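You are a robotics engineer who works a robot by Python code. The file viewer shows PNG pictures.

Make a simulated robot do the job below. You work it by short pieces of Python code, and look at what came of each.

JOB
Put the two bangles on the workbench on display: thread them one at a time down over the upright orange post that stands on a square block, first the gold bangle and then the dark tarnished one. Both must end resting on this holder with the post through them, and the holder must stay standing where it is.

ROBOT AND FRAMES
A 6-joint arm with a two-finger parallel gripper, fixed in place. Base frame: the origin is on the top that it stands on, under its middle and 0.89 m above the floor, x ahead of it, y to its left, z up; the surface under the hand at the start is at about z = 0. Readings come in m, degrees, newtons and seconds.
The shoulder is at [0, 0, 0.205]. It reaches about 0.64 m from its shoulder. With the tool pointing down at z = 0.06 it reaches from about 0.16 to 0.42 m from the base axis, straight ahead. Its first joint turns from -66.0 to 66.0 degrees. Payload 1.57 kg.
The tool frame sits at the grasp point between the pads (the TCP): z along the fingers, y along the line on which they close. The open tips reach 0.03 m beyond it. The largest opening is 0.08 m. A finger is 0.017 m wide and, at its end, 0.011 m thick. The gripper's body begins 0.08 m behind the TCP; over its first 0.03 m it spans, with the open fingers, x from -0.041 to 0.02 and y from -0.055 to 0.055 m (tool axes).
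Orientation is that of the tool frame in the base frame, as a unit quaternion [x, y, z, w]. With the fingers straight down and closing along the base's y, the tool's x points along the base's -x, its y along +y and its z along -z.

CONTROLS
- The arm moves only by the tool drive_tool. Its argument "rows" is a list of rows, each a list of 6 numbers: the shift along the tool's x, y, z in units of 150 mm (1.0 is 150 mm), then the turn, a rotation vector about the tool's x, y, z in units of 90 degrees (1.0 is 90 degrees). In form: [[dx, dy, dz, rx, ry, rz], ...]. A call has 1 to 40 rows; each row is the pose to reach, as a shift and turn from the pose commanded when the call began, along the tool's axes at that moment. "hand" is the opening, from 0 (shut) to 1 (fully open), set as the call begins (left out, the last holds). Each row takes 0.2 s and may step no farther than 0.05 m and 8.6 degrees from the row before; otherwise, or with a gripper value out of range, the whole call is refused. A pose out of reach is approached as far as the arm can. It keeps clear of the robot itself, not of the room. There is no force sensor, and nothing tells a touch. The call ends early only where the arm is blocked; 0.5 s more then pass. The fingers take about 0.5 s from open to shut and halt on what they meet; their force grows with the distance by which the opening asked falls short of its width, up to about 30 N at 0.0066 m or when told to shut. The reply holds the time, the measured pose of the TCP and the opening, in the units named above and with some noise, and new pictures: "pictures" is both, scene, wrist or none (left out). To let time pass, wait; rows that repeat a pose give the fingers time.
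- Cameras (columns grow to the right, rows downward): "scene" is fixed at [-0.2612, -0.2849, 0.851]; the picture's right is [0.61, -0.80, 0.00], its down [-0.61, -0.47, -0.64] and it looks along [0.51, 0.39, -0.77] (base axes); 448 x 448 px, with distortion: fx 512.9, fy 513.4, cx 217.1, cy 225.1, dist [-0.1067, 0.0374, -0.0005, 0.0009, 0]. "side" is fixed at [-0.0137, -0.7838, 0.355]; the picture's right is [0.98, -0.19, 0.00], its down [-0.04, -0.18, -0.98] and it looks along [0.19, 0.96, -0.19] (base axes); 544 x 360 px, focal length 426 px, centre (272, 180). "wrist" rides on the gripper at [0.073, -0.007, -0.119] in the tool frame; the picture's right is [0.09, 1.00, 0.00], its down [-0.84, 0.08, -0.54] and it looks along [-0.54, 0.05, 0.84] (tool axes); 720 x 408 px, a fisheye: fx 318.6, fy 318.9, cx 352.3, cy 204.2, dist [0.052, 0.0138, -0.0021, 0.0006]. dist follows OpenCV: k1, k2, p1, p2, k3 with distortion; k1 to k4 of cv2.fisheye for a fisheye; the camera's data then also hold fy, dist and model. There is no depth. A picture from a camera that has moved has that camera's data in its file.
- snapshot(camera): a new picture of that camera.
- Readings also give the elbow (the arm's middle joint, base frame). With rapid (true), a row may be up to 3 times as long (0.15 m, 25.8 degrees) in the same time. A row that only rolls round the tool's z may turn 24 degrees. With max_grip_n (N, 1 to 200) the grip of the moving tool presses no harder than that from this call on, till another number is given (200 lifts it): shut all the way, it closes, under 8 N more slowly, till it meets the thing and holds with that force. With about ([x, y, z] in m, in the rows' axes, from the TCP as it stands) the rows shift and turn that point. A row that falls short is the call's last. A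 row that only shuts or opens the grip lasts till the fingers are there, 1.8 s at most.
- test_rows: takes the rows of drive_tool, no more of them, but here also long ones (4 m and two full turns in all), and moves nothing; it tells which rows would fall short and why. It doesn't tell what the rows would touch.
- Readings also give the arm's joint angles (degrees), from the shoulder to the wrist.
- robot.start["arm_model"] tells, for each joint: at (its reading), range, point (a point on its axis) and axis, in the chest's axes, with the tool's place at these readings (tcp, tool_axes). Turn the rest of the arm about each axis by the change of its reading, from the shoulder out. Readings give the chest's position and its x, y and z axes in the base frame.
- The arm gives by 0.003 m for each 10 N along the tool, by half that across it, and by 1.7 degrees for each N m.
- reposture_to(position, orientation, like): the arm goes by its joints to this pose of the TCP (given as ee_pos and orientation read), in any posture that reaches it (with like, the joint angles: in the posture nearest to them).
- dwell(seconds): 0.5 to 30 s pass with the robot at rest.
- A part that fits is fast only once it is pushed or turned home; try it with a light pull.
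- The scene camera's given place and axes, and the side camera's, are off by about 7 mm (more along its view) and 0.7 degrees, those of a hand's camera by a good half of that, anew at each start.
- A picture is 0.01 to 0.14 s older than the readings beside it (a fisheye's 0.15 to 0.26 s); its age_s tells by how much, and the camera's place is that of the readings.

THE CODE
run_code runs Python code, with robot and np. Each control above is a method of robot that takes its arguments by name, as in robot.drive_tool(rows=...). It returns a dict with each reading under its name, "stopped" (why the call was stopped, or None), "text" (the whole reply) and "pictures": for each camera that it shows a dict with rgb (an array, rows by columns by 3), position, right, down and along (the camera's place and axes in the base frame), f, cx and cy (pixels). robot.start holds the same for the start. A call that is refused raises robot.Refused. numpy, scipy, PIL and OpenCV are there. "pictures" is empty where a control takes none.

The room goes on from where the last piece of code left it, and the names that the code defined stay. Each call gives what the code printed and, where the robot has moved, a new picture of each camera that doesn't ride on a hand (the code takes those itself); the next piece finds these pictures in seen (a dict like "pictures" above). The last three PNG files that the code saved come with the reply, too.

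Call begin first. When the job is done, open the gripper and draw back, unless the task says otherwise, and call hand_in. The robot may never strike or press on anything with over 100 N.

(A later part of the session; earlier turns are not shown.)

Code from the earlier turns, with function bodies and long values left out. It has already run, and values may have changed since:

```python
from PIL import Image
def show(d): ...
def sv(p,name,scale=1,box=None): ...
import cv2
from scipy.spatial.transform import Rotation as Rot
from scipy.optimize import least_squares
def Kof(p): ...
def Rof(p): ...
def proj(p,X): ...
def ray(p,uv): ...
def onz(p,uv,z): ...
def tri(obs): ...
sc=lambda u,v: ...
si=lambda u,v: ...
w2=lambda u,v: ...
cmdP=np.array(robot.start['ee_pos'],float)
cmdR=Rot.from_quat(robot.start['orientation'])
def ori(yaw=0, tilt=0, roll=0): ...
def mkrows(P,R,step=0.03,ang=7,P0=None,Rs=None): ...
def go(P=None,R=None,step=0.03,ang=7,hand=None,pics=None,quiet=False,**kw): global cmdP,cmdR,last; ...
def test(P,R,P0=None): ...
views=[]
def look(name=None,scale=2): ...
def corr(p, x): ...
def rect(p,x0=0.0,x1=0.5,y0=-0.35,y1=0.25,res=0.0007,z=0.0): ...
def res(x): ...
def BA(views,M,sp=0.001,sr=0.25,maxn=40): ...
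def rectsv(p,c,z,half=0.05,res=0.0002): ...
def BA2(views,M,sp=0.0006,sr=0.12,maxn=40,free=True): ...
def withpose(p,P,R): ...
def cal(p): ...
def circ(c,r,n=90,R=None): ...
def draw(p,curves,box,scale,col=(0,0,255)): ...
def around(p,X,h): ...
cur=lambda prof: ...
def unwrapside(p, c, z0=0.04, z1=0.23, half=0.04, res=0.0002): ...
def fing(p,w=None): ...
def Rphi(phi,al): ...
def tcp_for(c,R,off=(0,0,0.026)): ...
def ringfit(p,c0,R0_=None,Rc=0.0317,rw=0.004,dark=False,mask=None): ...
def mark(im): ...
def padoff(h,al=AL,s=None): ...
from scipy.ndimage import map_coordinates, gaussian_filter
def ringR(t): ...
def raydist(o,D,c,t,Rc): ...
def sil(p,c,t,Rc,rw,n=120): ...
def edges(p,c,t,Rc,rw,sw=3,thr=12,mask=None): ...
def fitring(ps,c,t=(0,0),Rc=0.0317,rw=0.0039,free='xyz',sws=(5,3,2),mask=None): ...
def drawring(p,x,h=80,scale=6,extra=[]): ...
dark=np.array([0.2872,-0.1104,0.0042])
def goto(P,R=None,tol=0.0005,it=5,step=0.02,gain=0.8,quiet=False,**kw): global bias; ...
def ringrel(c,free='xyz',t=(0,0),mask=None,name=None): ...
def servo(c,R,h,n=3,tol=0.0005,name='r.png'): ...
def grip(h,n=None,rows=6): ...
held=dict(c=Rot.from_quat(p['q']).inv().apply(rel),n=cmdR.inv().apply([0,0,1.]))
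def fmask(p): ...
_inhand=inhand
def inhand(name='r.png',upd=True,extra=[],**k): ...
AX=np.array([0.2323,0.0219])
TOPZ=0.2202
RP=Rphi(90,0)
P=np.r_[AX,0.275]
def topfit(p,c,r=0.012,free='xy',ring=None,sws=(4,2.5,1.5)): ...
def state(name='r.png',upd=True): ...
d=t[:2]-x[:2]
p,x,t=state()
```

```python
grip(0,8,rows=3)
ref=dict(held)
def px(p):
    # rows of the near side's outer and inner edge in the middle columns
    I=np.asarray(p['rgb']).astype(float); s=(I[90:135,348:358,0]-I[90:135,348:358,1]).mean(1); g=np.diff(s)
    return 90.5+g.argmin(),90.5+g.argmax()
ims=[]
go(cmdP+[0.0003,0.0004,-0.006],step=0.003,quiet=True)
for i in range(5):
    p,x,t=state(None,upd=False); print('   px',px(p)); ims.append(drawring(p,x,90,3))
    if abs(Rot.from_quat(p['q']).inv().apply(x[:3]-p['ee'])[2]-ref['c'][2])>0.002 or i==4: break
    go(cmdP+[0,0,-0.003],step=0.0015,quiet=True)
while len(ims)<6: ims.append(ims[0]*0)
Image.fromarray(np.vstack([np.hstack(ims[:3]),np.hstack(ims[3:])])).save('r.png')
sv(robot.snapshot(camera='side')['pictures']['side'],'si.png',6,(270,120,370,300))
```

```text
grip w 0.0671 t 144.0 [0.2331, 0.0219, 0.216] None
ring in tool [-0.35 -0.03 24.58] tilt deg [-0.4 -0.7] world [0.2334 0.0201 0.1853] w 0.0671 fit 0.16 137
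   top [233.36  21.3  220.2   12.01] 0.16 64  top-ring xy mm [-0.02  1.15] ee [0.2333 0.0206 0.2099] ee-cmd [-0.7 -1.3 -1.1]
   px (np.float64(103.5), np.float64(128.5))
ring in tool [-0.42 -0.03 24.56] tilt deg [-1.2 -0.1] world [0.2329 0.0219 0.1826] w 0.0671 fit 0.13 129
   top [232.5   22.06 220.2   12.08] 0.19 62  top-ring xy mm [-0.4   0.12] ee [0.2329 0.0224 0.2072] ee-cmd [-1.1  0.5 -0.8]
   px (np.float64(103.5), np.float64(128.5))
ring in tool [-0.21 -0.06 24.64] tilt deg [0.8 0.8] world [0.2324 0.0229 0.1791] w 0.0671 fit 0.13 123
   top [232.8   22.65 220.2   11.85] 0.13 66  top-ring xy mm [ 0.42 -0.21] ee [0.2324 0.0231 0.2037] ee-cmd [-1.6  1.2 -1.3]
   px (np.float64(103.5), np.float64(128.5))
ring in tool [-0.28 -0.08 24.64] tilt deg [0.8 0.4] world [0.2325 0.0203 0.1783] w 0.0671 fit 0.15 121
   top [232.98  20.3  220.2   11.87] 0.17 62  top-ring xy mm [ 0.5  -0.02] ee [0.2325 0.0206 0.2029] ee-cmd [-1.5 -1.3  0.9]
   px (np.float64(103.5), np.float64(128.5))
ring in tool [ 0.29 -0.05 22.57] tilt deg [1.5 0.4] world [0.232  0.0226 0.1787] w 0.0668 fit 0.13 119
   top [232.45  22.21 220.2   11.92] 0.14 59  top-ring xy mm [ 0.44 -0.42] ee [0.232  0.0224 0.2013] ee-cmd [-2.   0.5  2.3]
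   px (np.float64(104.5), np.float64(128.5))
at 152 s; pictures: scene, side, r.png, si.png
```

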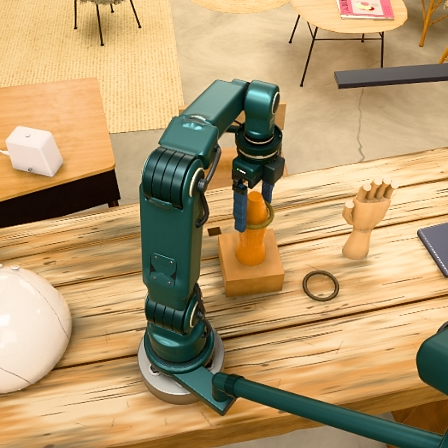

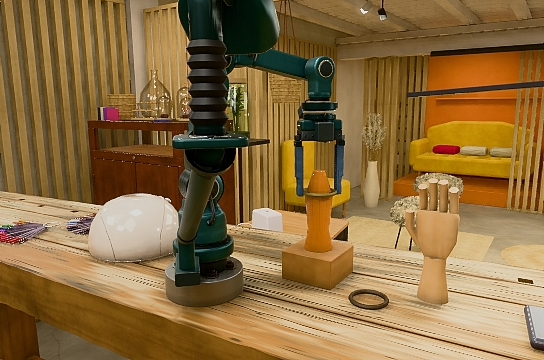

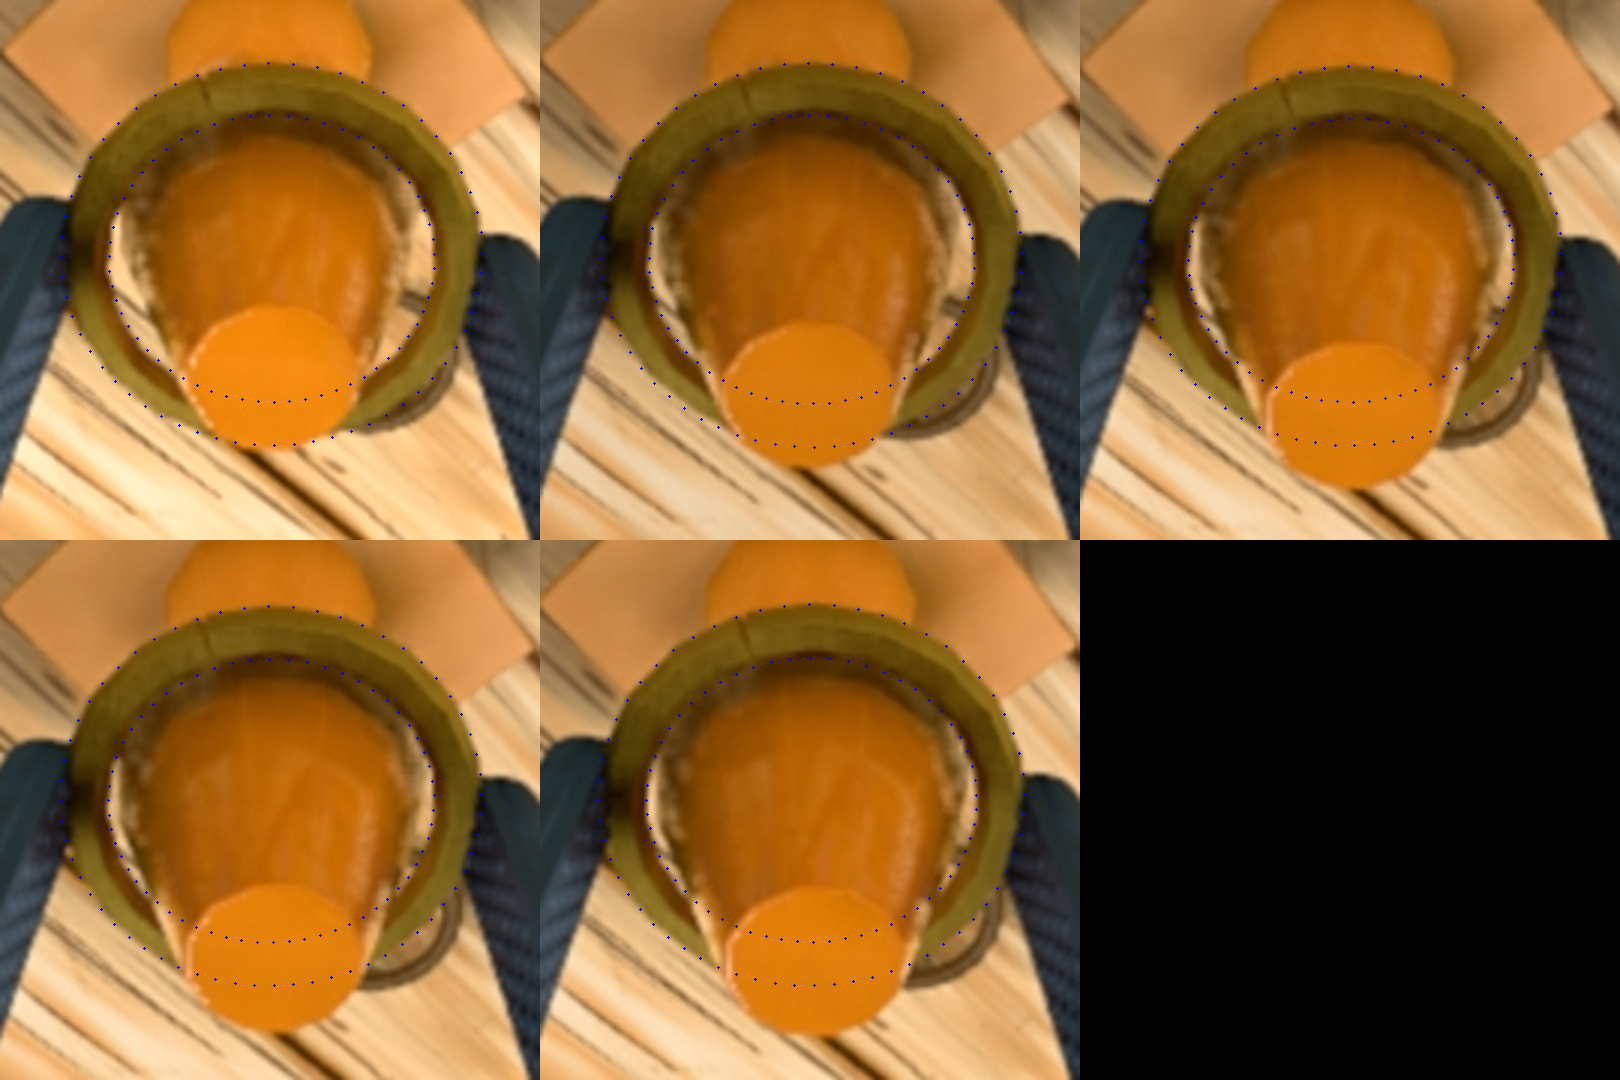

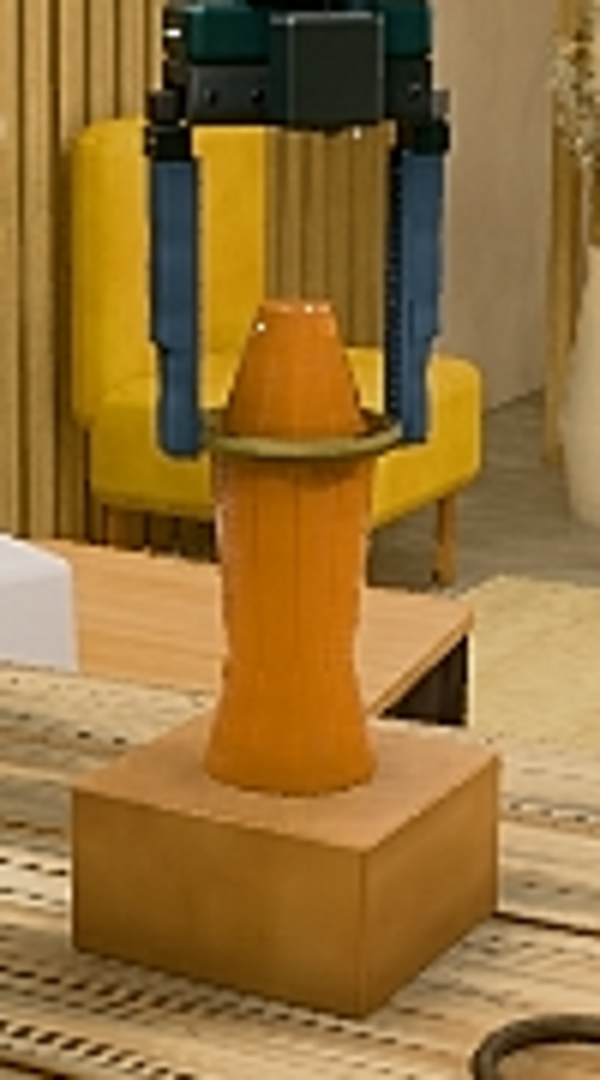

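```python
def toppix(p):
    t,e,n=topfit(p,np.r_[AX,TOPZ],free='xyr'); return proj(p,t[:3])[0].round(1),round(t[3]*1e3,2)
print(cmdP,toppix(p))
base=cmdP.copy(); base[:2]+=[0.0002,-0.0002]
for phi in (97.5,110):
    go([base[0],base[1],0.208],step=0.003,quiet=True)
    go(R=Rphi(phi,0),ang=4,quiet=True)
    for z in (0.205,0.2025,0.2005):
        go([base[0],base[1],z],step=0.0015,quiet=True); p,x,t=state(upd=True); print('  phi',phi,'cmd z',z,'top px',toppix(p))
```

```text
[0.234  0.0219 0.199 ] (array([351.7, 224.2]), np.float64(11.92))
ring in tool [ 0.21 -0.03 22.4 ] tilt deg [0.7 0.2] world [0.2331 0.0214 0.182 ] w 0.0668 fit 0.14 136
   top [233.15  21.95 220.2   11.97] 0.14 62  top-ring xy mm [0.08 0.54] ee [0.233  0.0212 0.2044] ee-cmd [-1.2 -0.5 -0.6]
  phi 97.5 cmd z 0.205 top px (array([351.4, 217.6]), np.float64(11.97))
ring in tool [ 0.14 -0.03 22.3 ] tilt deg [-0.3  0.5] world [0.2325 0.0218 0.1804] w 0.0668 fit 0.11 126
   top [232.54  21.5  220.2   12.03] 0.16 65  top-ring xy mm [ 0.05 -0.35] ee [0.2325 0.0218 0.2027] ee-cmd [-1.7  0.1  0.2]
  phi 97.5 cmd z 0.2025 top px (array([350.4, 222.3]), np.float64(12.03))
ring in tool [ 0.21 -0.04 22.2 ] tilt deg [-0.2  0.7] world [0.2335 0.0222 0.1783] w 0.0668 fit 0.1 127
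   top [233.62  22.41 220.2   11.88] 0.14 68  top-ring xy mm [0.12 0.23] ee [0.2335 0.0221 0.2005] ee-cmd [-0.7  0.4  0. ]
  phi 97.5 cmd z 0.2005 top px (array([351. , 224.5]), np.float64(11.88))
ring in tool [ 0.29 -0.04 22.56] tilt deg [1.3 1. ] world [0.2327 0.0219 0.1808] w 0.0668 fit 0.14 140
   top [233.7   22.06 220.2   11.9 ] 0.1 66  top-ring xy mm [0.96 0.17] ee [0.2327 0.0217 0.2034] ee-cmd [-1.5 -0.  -1.6]
  phi 110 cmd z 0.205 top px (array([353.3, 220.9]), np.float64(11.9))
ring in tool [ 0.34 -0.05 22.41] tilt deg [1.4 1.1] world [0.2325 0.0218 0.1796] w 0.0668 fit 0.15 136
   top [233.27  21.56 220.2   11.96] 0.16 69  top-ring xy mm [ 0.73 -0.22] ee [0.2325 0.0215 0.202 ] ee-cmd [-1.7 -0.2 -0.5]
  phi 110 cmd z 0.2025 top px (array([352.6, 223.3]), np.float64(11.96))
ring in tool [ 0.31 -0.06 22.5 ] tilt deg [1.3 1. ] world [0.2335 0.0217 0.179 ] w 0.0668 fit 0.14 133
   top [234.05  21.3  220.2   11.94] 0.15 69  top-ring xy mm [ 0.54 -0.41] ee [0.2335 0.0215 0.2015] ee-cmd [-0.7 -0.2  1. ]
  phi 110 cmd z 0.2005 top px (array([351.8, 224.4]), np.float64(11.94))
at 163 s; pictures: scene, side, r.png
```

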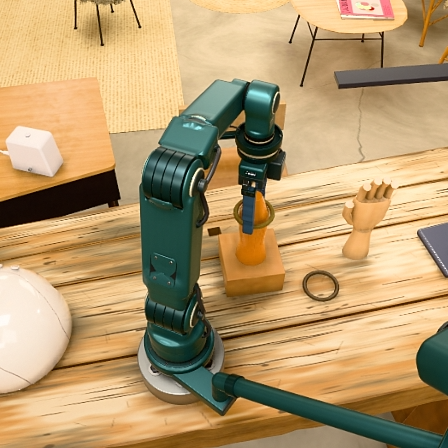

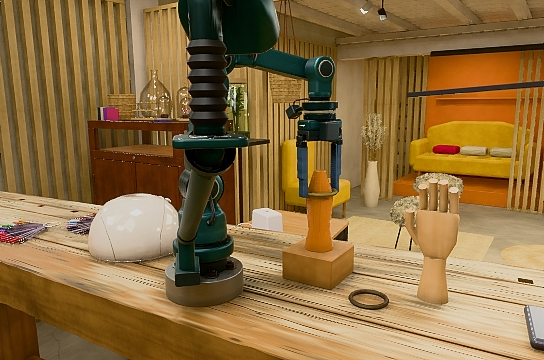

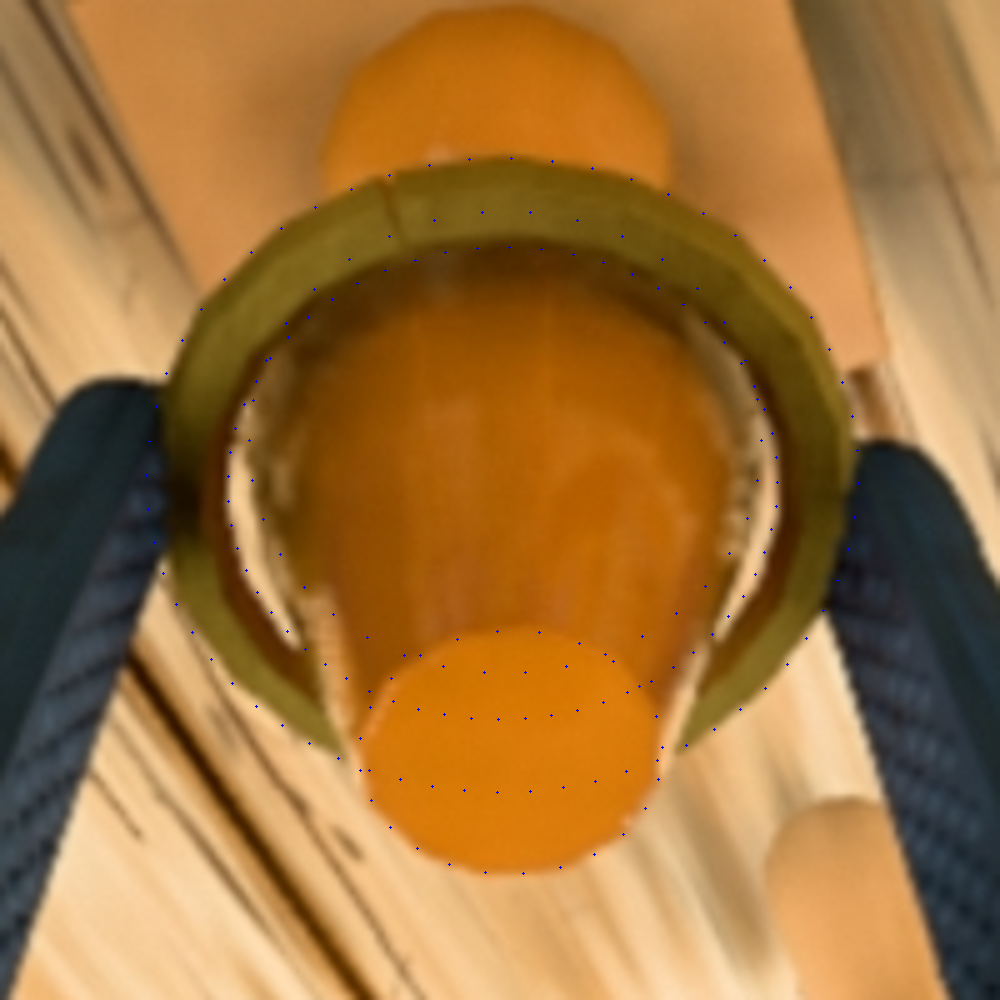

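```python
go(cmdP+[0,0,0.001],quiet=True)
grip(1,rows=6)
robot.dwell(seconds=1.5)
p,x,t=state(upd=False)
go(cmdP+[0,0,0.07],step=0.008)
p=cal(look('w.png'))
x,e,n=fitring([p],np.r_[AX,0.177],Rc=0.03175,rw=0.00405,free='xyzab'); print(x*1e3,np.degrees(x[3:5]),e,n); print(topfit(p,np.r_[AX,TOPZ],free='xyr'))
sv(robot.snapshot(camera='side')['pictures']['side'],'si.png',6,(270,120,370,300))
```

```text
grip w 0.0801 t 165.3 [0.2325, 0.0218, 0.2004] None
ring in tool [ 0.12  0.26 21.93] tilt deg [1.1 0.7] world [0.2329 0.0219 0.1785] w 0.0801 fit 0.14 154
   top [233.22  21.76 220.2   11.95] 0.11 68  top-ring xy mm [ 0.35 -0.18] ee [0.2325 0.0218 0.2004] ee-cmd [-1.7  0.1 -1.1]
t 169.6 pos [0.2333, 0.0218, 0.2697] err mm [-0.9  0.1 -1.8] deg [-0.2 -0.4 -0. ] w 0.0801 q [-15.6, 4.4, 0.0, 76.7, -0.2, 98.5, 85.7] 
[234.721   21.1665 179.3336  19.5715   7.4826  31.75     4.05  ] [1.1214 0.4287] 0.18920790067015764 187
(array([0.2352, 0.0207, 0.2202, 0.012 ]), np.float64(0.08138650679425687), np.int64(61))
at 170 s; pictures: scene, side, r.png, w.png, si.png
```

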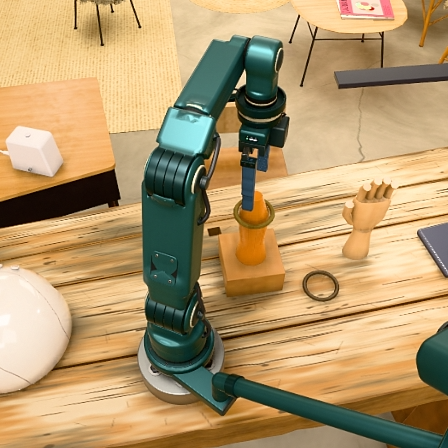

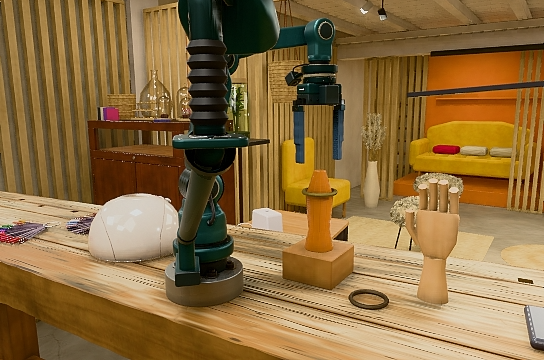

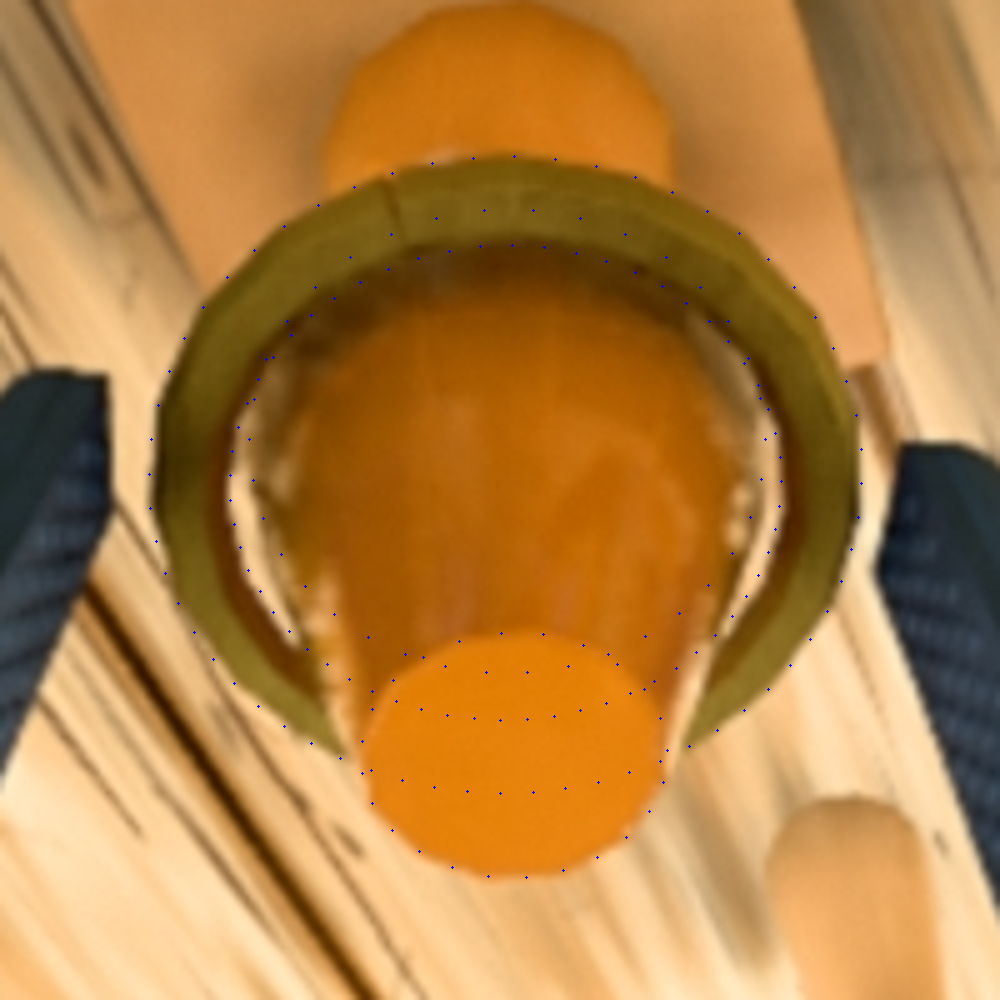

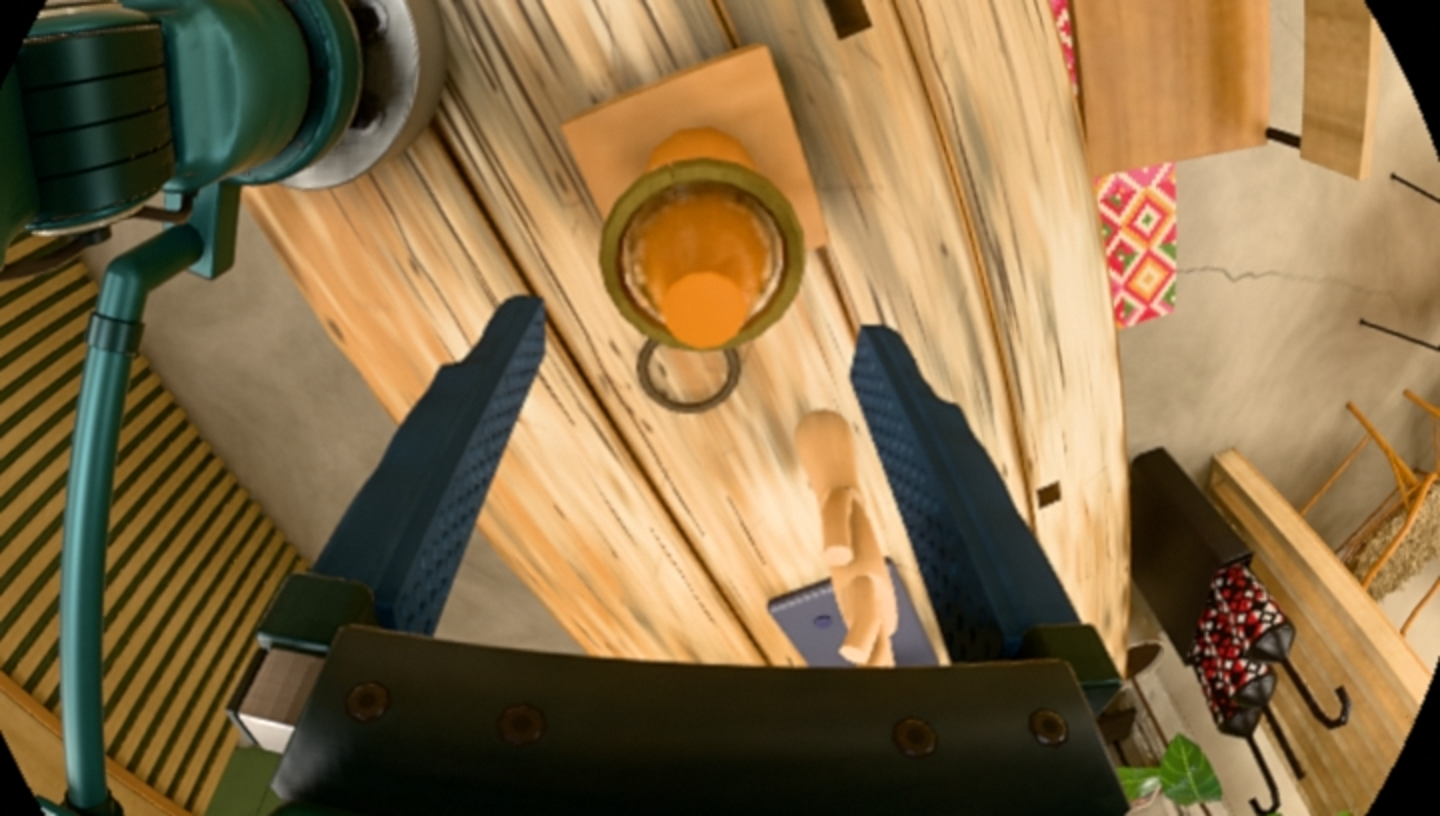

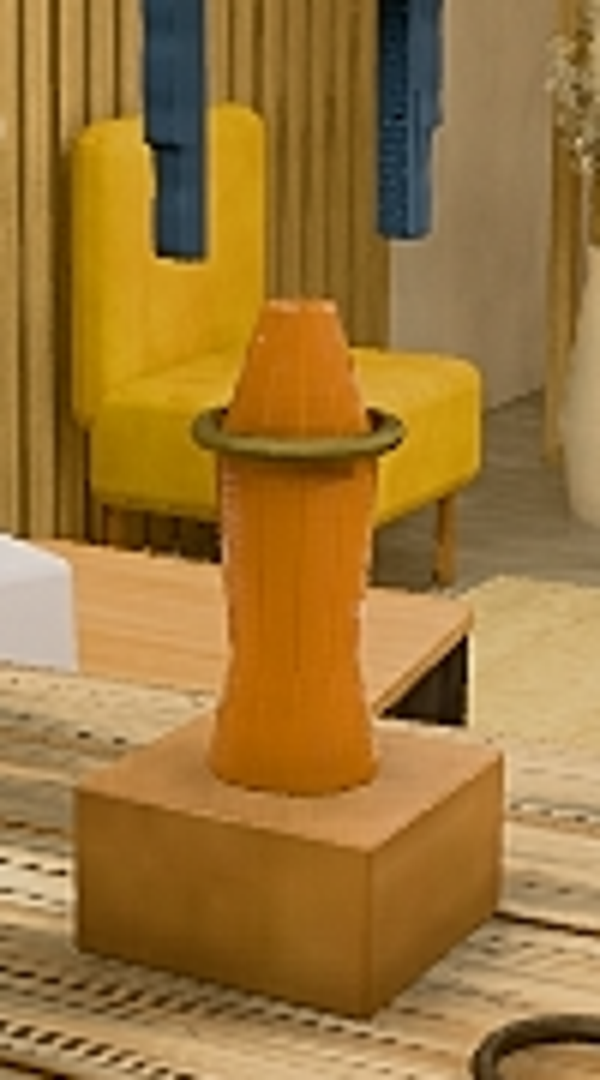

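```python
OFF=np.array([0,0,0.0264]); RD=Rphi(160,0)
go([0.23,-0.11,0.27],RD,step=0.02,ang=6)
go([0.27,-0.11,0.19],step=0.02)
go([dark[0],dark[1],0.075],step=0.015)
p,x,rel=ringrel(dark,name='r.png'); print(x[:3],rel)
im=rectsv(p,x[:2],0.006,0.045,0.0001); im=(255*(im/255.)**0.6).astype(np.uint8); Image.fromarray(im[::-1]).save('d.png')
sv(p,'w.png',2)
```

```text
t 172.6 pos [0.229, -0.1111, 0.2679] err mm [-1.  -1.1 -2.1] deg [ 0.1 -0.1 -0. ] w 0.0801 q [16.8, 11.0, 0.0, 68.1, 0.2, 100.7, 3.3] 
t 174.1 pos [0.2687, -0.1101, 0.1883] err mm [-1.3 -0.1 -1.7] deg [ 0.2 -0.2 -0. ] w 0.0801 q [14.4, 18.2, 0.0, 82.0, 0.1, 79.7, 5.7] 
t 176.3 pos [0.2859, -0.1117, 0.0732] err mm [-1.3 -1.3 -1.8] deg [ 0.1 -0.2 -0. ] w 0.0801 q [13.7, 30.8, 0.0, 97.2, 0.2, 51.8, 6.2] 
[ 0.2873 -0.1111  0.0048] [ 0.0016  0.0006 -0.0683]
at 177 s; pictures: scene, side, r.png, d.png, w.png
```

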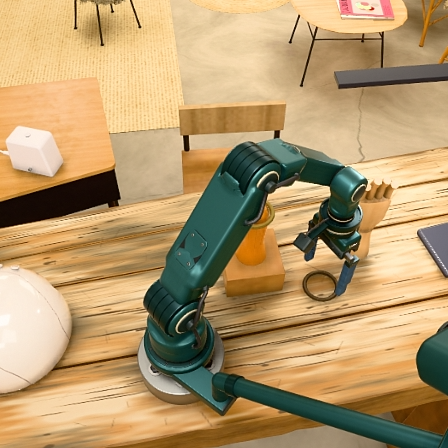

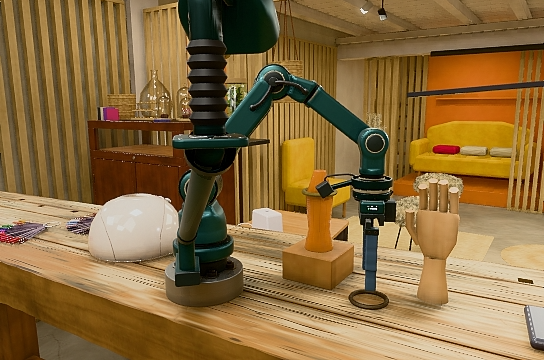

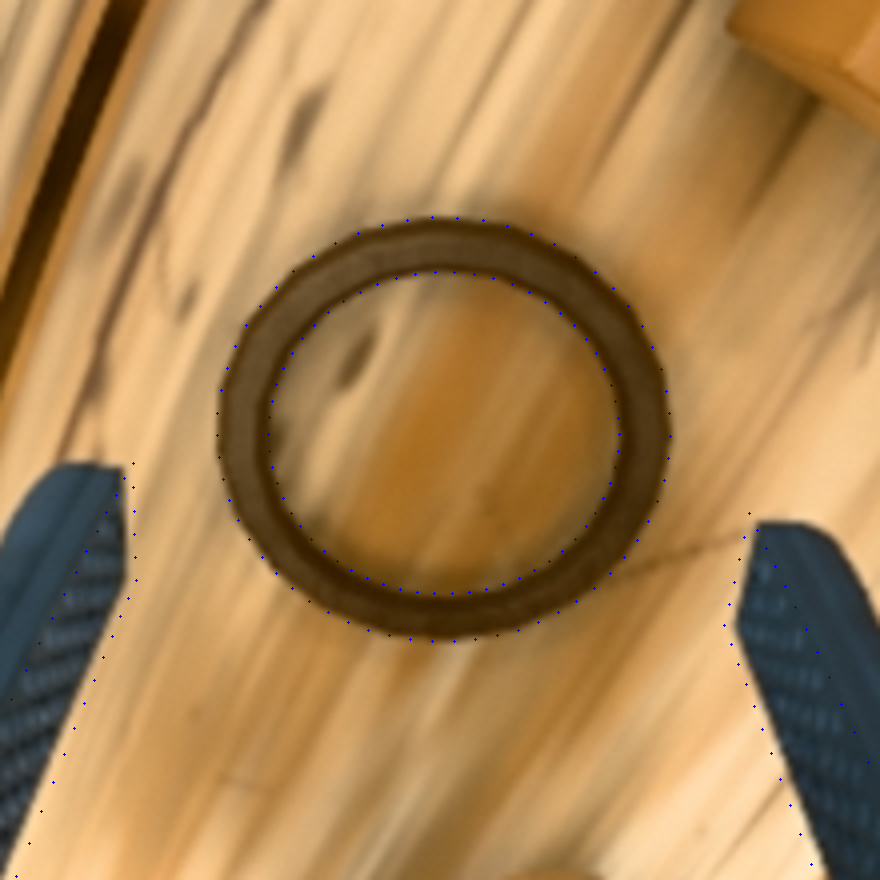

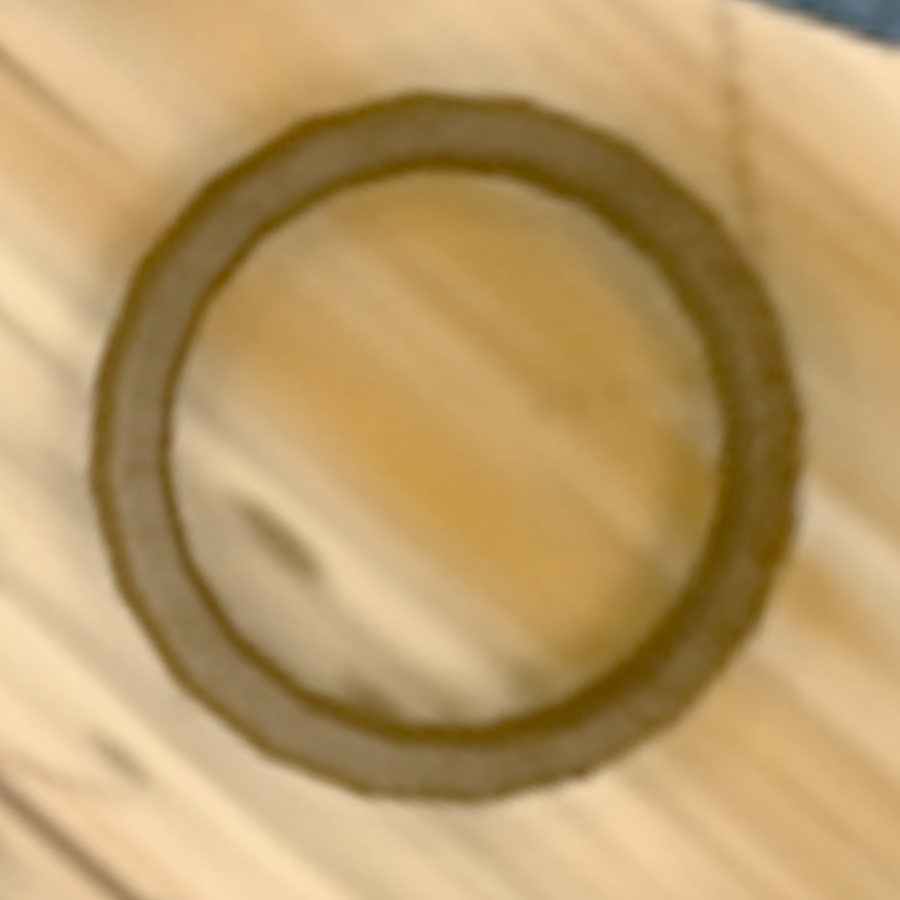

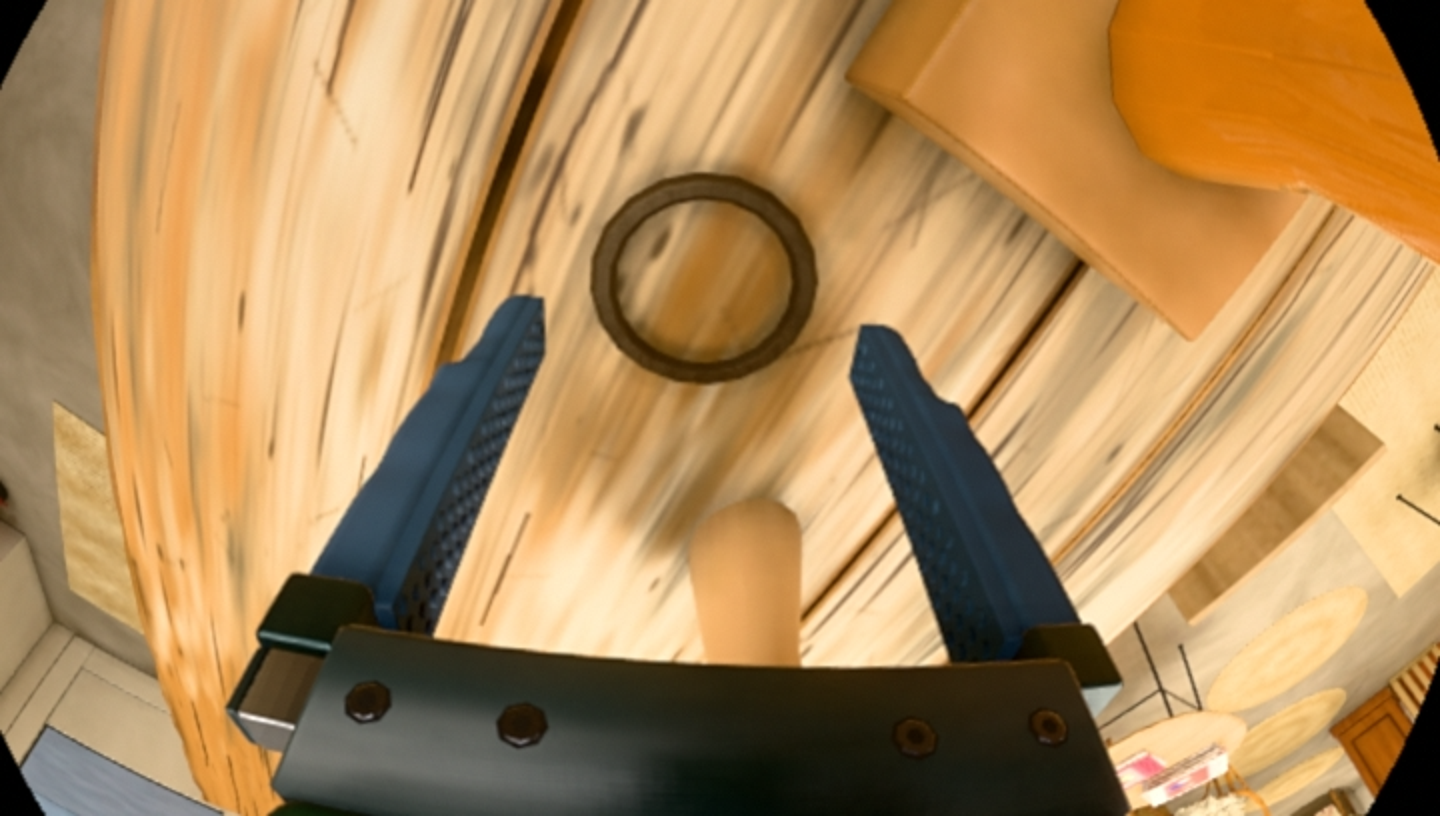

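```python
servo(dark,RD,0.012,n=2)
servo(dark,RD,0.003,n=2)
p,x,rel=ringrel(dark); e=rel-RD.apply(OFF); print(e*1e3)
go(cmdP+e+[0,0,-0.0004],step=0.002,quiet=True)
for i in range(3):
    p,x,rel=ringrel(dark); print('cmd z',round(cmdP[2]*1e3,2),'cam z',round((0.0042-rel[2])*1e3,2),'ee z',round(p['ee'][2]*1e3,1),'xy',(rel[:2]*1e3).round(1),p['q'])
    if i<2: go(cmdP+[0,0,-0.0007],quiet=True)
held=dict(c=Rot.from_quat(p['q']).inv().apply(rel),n=cmdR.inv().apply([0,0,1.])); print(held)
grip(0,5,rows=9); p,x=inhand()
```

```text
h 0.012 need mm [  1.55   0.66 -29.95] ee [ 0.2858 -0.1118  0.0731] tip z by ee 43.1
h 0.012 need mm [-1.83 -1.27 -1.6 ] ee [ 0.2882 -0.1084  0.0451] tip z by ee 15.1
h 0.003 need mm [ -1.87  -1.28 -10.64] ee [ 0.2882 -0.1084  0.0452] tip z by ee 15.2
h 0.003 need mm [-1.52  1.14  1.  ] ee [ 0.2885 -0.1118  0.0332] tip z by ee 3.2
[-1.5109  1.0857 -2.089 ]
cmd z 31.92 cam z 30.49 ee z 31.9 xy [-0.2 -0.6] [0.174 0.985 0.001 0.002]
cmd z 31.22 cam z 29.56 ee z 30.6 xy [-0.2 -0.5] [0.174 0.985 0.001 0.002]
cmd z 30.52 cam z 29.62 ee z 30.6 xy [-0.2 -0.5] [0.174 0.985 0.001 0.002]
{'c': array([ 0.0001, -0.0006,  0.0254]), 'n': array([ 0.,  0., -1.])}
grip w 0.069 t 187.8 [0.2867, -0.1096, 0.0307] None
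ring in tool [-0.03 -0.02 25.67] tilt deg [-0.  -0.3] world [ 0.2868 -0.1096  0.005 ] w 0.069 fit 0.15 212
at 188 s; pictures: scene, side, r.png
```

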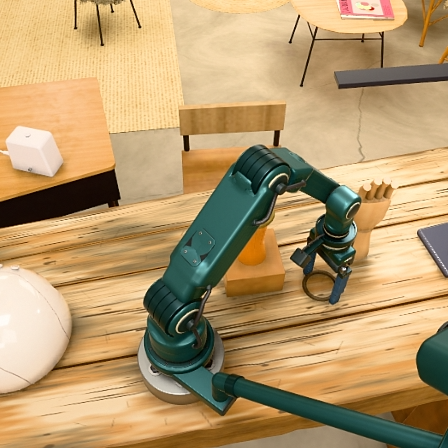

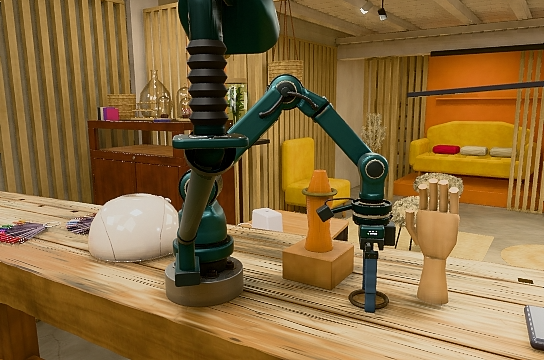

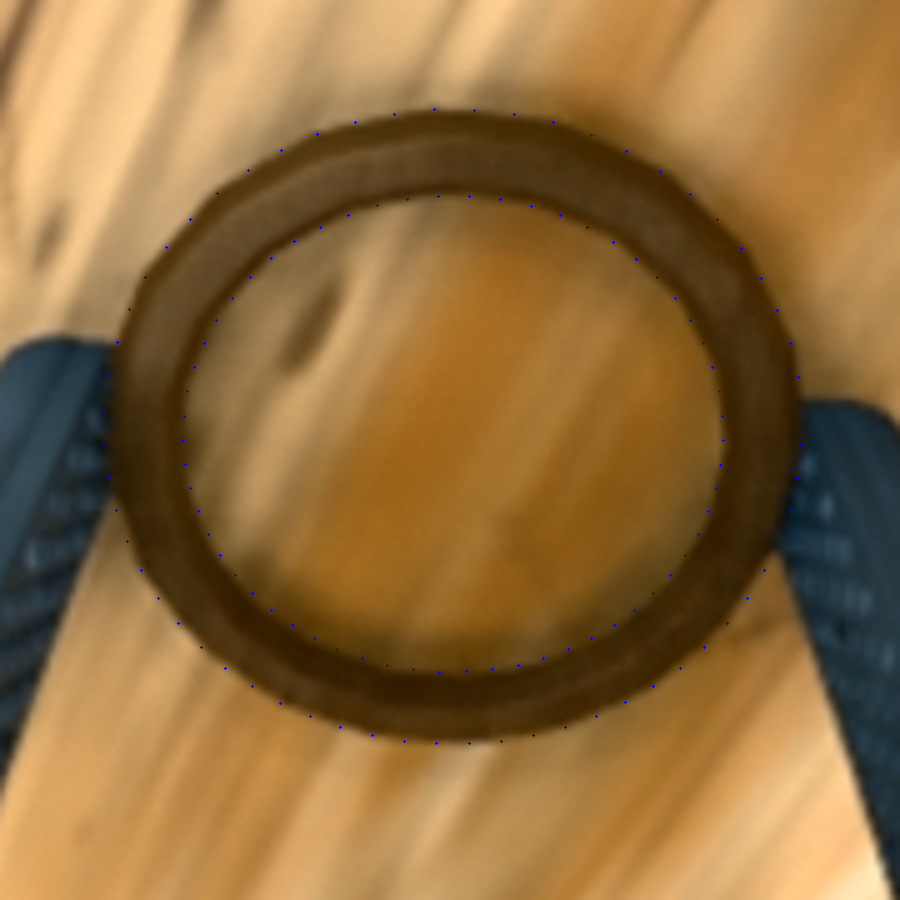

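```python
grip(1,rows=4)
go(cmdP+[0,0,0.004],quiet=True)
RD=Rphi(175.5,0); go(R=RD,ang=4)
dark=np.array([0.2872,-0.1102,0.0042])
p,x,rel=ringrel(dark); e=rel-RD.apply(OFF); print(e*1e3)
go(cmdP+e+[0,0,-0.0004],step=0.002,quiet=True)
for i in range(2):
    p,x,rel=ringrel(dark); print('cmd z',round(cmdP[2]*1e3,2),'cam z',round((0.0042-rel[2])*1e3,2),'ee z',round(p['ee'][2]*1e3,1),'xy',(rel[:2]*1e3).round(1),p['q'])
    if i<1: go(cmdP+[0,0,-0.0007],quiet=True)
held=dict(c=Rot.from_quat(p['q']).inv().apply(rel),n=cmdR.inv().apply([0,0,1.])); print(held)
grip(0,5,rows=9); p,x=inhand()
```

```text
grip w 0.0796 t 189.5 [0.2867, -0.1096, 0.0307] None
t 191.7 pos [0.2857, -0.1108, 0.0334] err mm [ 0.3 -0.9 -1.1] deg [ 0.1 -0.1 -0.1] w 0.0796 q [13.8, 36.7, 0.0, 100.2, 0.3, 43.0, -9.4] 
[ 1.2479  1.2966 -2.7168]
cmd z 31.41 cam z 29.99 ee z 30.5 xy [ 0.3 -0.7] [0.04  0.999 0.002 0.002]
cmd z 30.71 cam z 29.49 ee z 30.8 xy [ 0.2 -0.7] [0.04  0.999 0.001 0.002]
{'c': array([-0.0002, -0.0008,  0.0253]), 'n': array([ 0.,  0., -1.])}
grip w 0.0727 t 197.0 [0.2865, -0.1089, 0.0307] None
ring in tool [-0.41  0.01 25.54] tilt deg [-0.  -0.2] world [ 0.2869 -0.1089  0.0052] w 0.0727 fit 0.12 200
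at 198 s; pictures: scene, side, r.png
```

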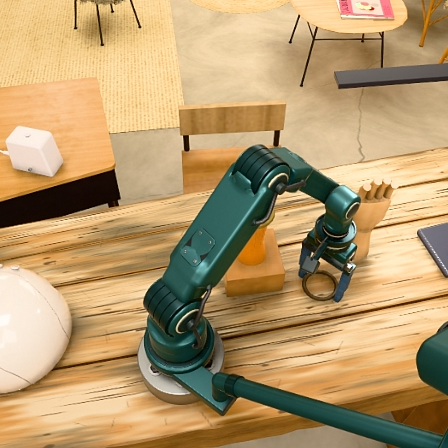

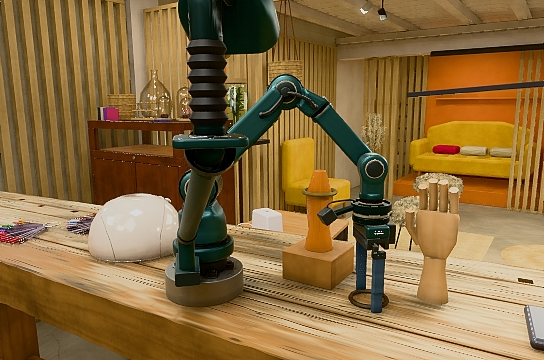

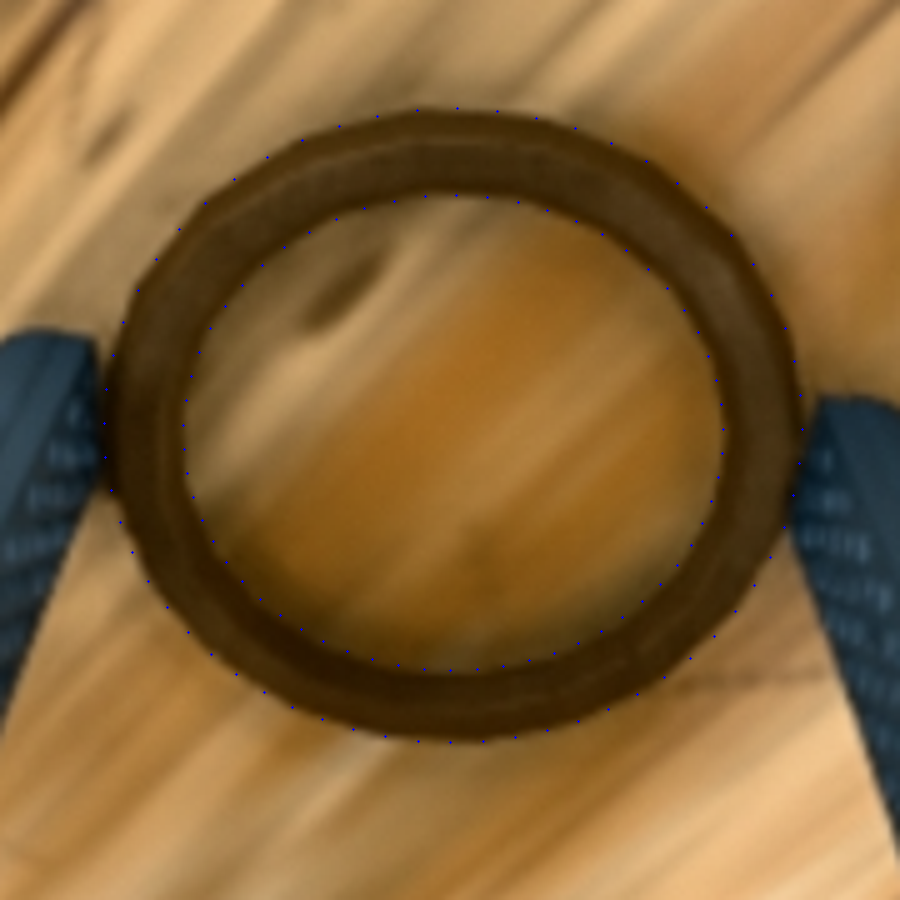

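```python
grip(1,rows=4)
go(cmdP+[0,0,0.004],quiet=True)
RD=Rphi(153.5,0); go(R=RD,ang=4)
p,x,rel=ringrel(dark); e=rel-RD.apply(OFF); print(e*1e3)
go(cmdP+e+[0,0,-0.0004],step=0.002,quiet=True)
for i in range(2):
    p,x,rel=ringrel(dark); print('cmd z',round(cmdP[2]*1e3,2),'cam z',round((0.0042-rel[2])*1e3,2),'ee z',round(p['ee'][2]*1e3,1),'xy',(rel[:2]*1e3).round(1),p['q'])
    if i<1: go(cmdP+[0,0,-0.0007],quiet=True)
held=dict(c=Rot.from_quat(p['q']).inv().apply(rel),n=cmdR.inv().apply([0,0,1.])); print(held)
grip(0,5,rows=9); p,x=inhand()
if p['w']<0.068:
    go(cmdP+[0,0,0.001],quiet=True)
    grip(0,15,rows=5); p,x=inhand(None)
    for i in range(4):
        go(cmdP+[0,0,0.002],quiet=True); p,x=inhand()
        if p['w']<0.064: break
```

```text
grip w 0.0793 t 198.7 [0.2865, -0.1089, 0.0307] None
t 201.2 pos [0.2869, -0.108, 0.0332] err mm [ 0.3  0.6 -1.5] deg [-0.  -0.1  0. ] w 0.0795 q [13.1, 36.6, 0.0, 100.5, -0.1, 42.8, 13.4] 
[ 0.8152 -0.2608 -2.4281]
cmd z 31.88 cam z 30.3 ee z 32.1 xy [-0.2 -0.3] [0.229 0.973 0.    0.001]
cmd z 31.18 cam z 29.47 ee z 30.3 xy [-0.2 -0.4] [0.229 0.973 0.    0.001]
{'c': array([ 0.    , -0.0004,  0.0253]), 'n': array([ 0.,  0., -1.])}
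grip w 0.067 t 206.8 [0.2862, -0.1084, 0.0303] None
ring in tool [-0.14  0.   25.49] tilt deg [-0.  -0.4] world [ 0.2864 -0.1085  0.0048] w 0.067 fit 0.11 198
grip w 0.0666 t 208.8 [0.286, -0.1083, 0.0303] None
ring in tool [-0.15  0.01 25.53] tilt deg [ 0.  -0.3] world [ 0.2861 -0.1084  0.0048] w 0.0666 fit 0.14 198
ring in tool [-0.11 -0.   25.51] tilt deg [ 0.3 -0.2] world [ 0.2869 -0.1087  0.0074] w 0.0666 fit 0.1 178
ring in tool [-0.24  0.03 25.73] tilt deg [ 0.2 -0.7] world [ 0.2874 -0.108   0.01  ] w 0.0666 fit 0.13 188
ring in tool [-0.17 -0.02 25.48] tilt deg [ 0.1 -0.6] world [ 0.2871 -0.108   0.0118] w 0.0666 fit 0.14 201
ring in tool [-0.19 -0.   25.55] tilt deg [-0.1 -0.6] world [ 0.2884 -0.1085  0.014 ] w 0.0666 fit 0.14 205
at 214 s; pictures: scene, side, r.png
```

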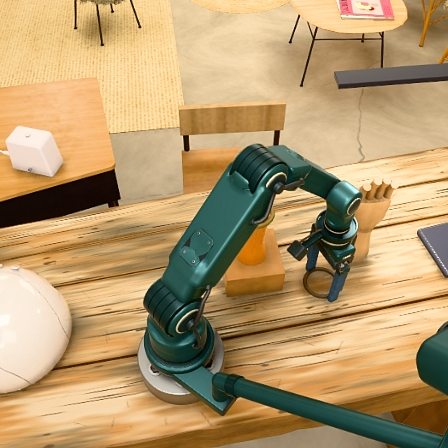

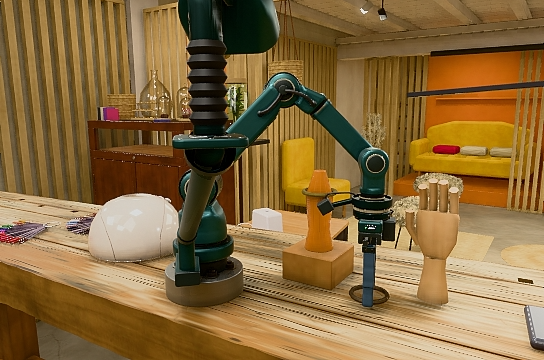

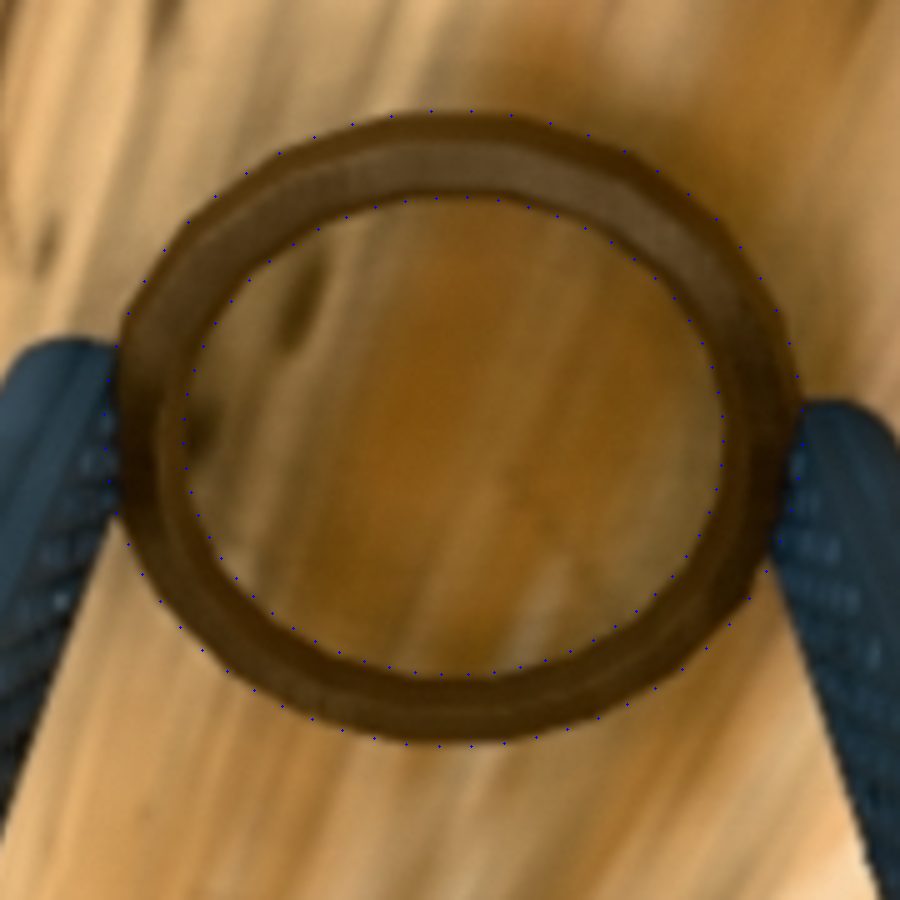

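```python
AX=np.array([0.2342,0.0213])
go([0.28,-0.11,0.08],step=0.01); p,x=inhand(None)
go([0.255,-0.11,0.18],step=0.012)
go([0.235,-0.10,0.275],step=0.012); p,x=inhand(None)
RP=Rphi(155,0); P=np.r_[AX+[0.001,0],0.275]; print(test(P,RP))
go(P,RP,step=0.012); p,x,t=state(None)
go(cmdP+[0,0,-0.028],step=0.007); p,x,t=state()
sv(views[-1],'w.png',2)
```

```text
t 215.7 pos [0.2792, -0.1106, 0.0791] err mm [-0.8 -0.6 -0.9] deg [0. 0. 0.] w 0.0666 q [13.8, 28.8, 0.0, 98.9, 0.0, 52.2, 12.7] 
ring in tool [-0.19 -0.01 25.36] tilt deg [-0.4 -0.8] world [ 0.2795 -0.1109  0.0539] w 0.0666 fit 0.15 215
t 218.5 pos [0.2564, -0.1095, 0.1798] err mm [ 1.4  0.5 -0.2] deg [-0.  -0.1  0. ] w 0.0666 q [14.8, 15.3, 0.0, 88.9, 0.0, 75.7, 11.7] 
t 220.8 pos [0.2337, -0.0992, 0.2729] err mm [-1.3  0.8 -2.1] deg [-0.  -0.1  0. ] w 0.0666 q [14.0, 11.4, 0.0, 66.4, 0.0, 102.2, 12.5] 
ring in tool [-0.15  0.01 25.03] tilt deg [-0.4 -1.1] world [ 0.2338 -0.0993  0.2479] w 0.0666 fit 0.16 212
every row is in reach
t 224.0 pos [0.2321, 0.0229, 0.2732] err mm [-3.1  1.6 -1.8] deg [ 0.1 -0.1 -0.1] w 0.0666 q [-15.3, 5.3, 0.0, 74.1, 0.1, 100.4, 40.3] 
ring in tool [-0.12 -0.02 25.01] tilt deg [-0.3 -1. ] world [0.2324 0.0229 0.2482] w 0.0666 fit 0.19 210
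   top [234.08  21.95 220.2   13.26] 0.25 52  top-ring xy mm [ 1.72 -0.92] ee [0.2322 0.0229 0.2732] ee-cmd [-3.   1.6 -1.8]
t 225.9 pos [0.2337, 0.0217, 0.2427] err mm [-1.5  0.4 -4.3] deg [ 0.1 -0.1 -0.1] w 0.0666 q [-15.1, 3.9, 0.0, 84.6, 0.1, 91.4, 40.1] 
ring in tool [-0.06 -0.01 24.83] tilt deg [-0.1 -0.7] world [0.2337 0.0218 0.2177] w 0.0666 fit 0.19 193
   top [232.3   21.92 220.2   11.68] 0.1 67  top-ring xy mm [-1.41  0.12] ee [0.2336 0.0218 0.2425] ee-cmd [-1.6  0.5 -4.5]
at 226 s; pictures: scene, side, r.png, w.png
```

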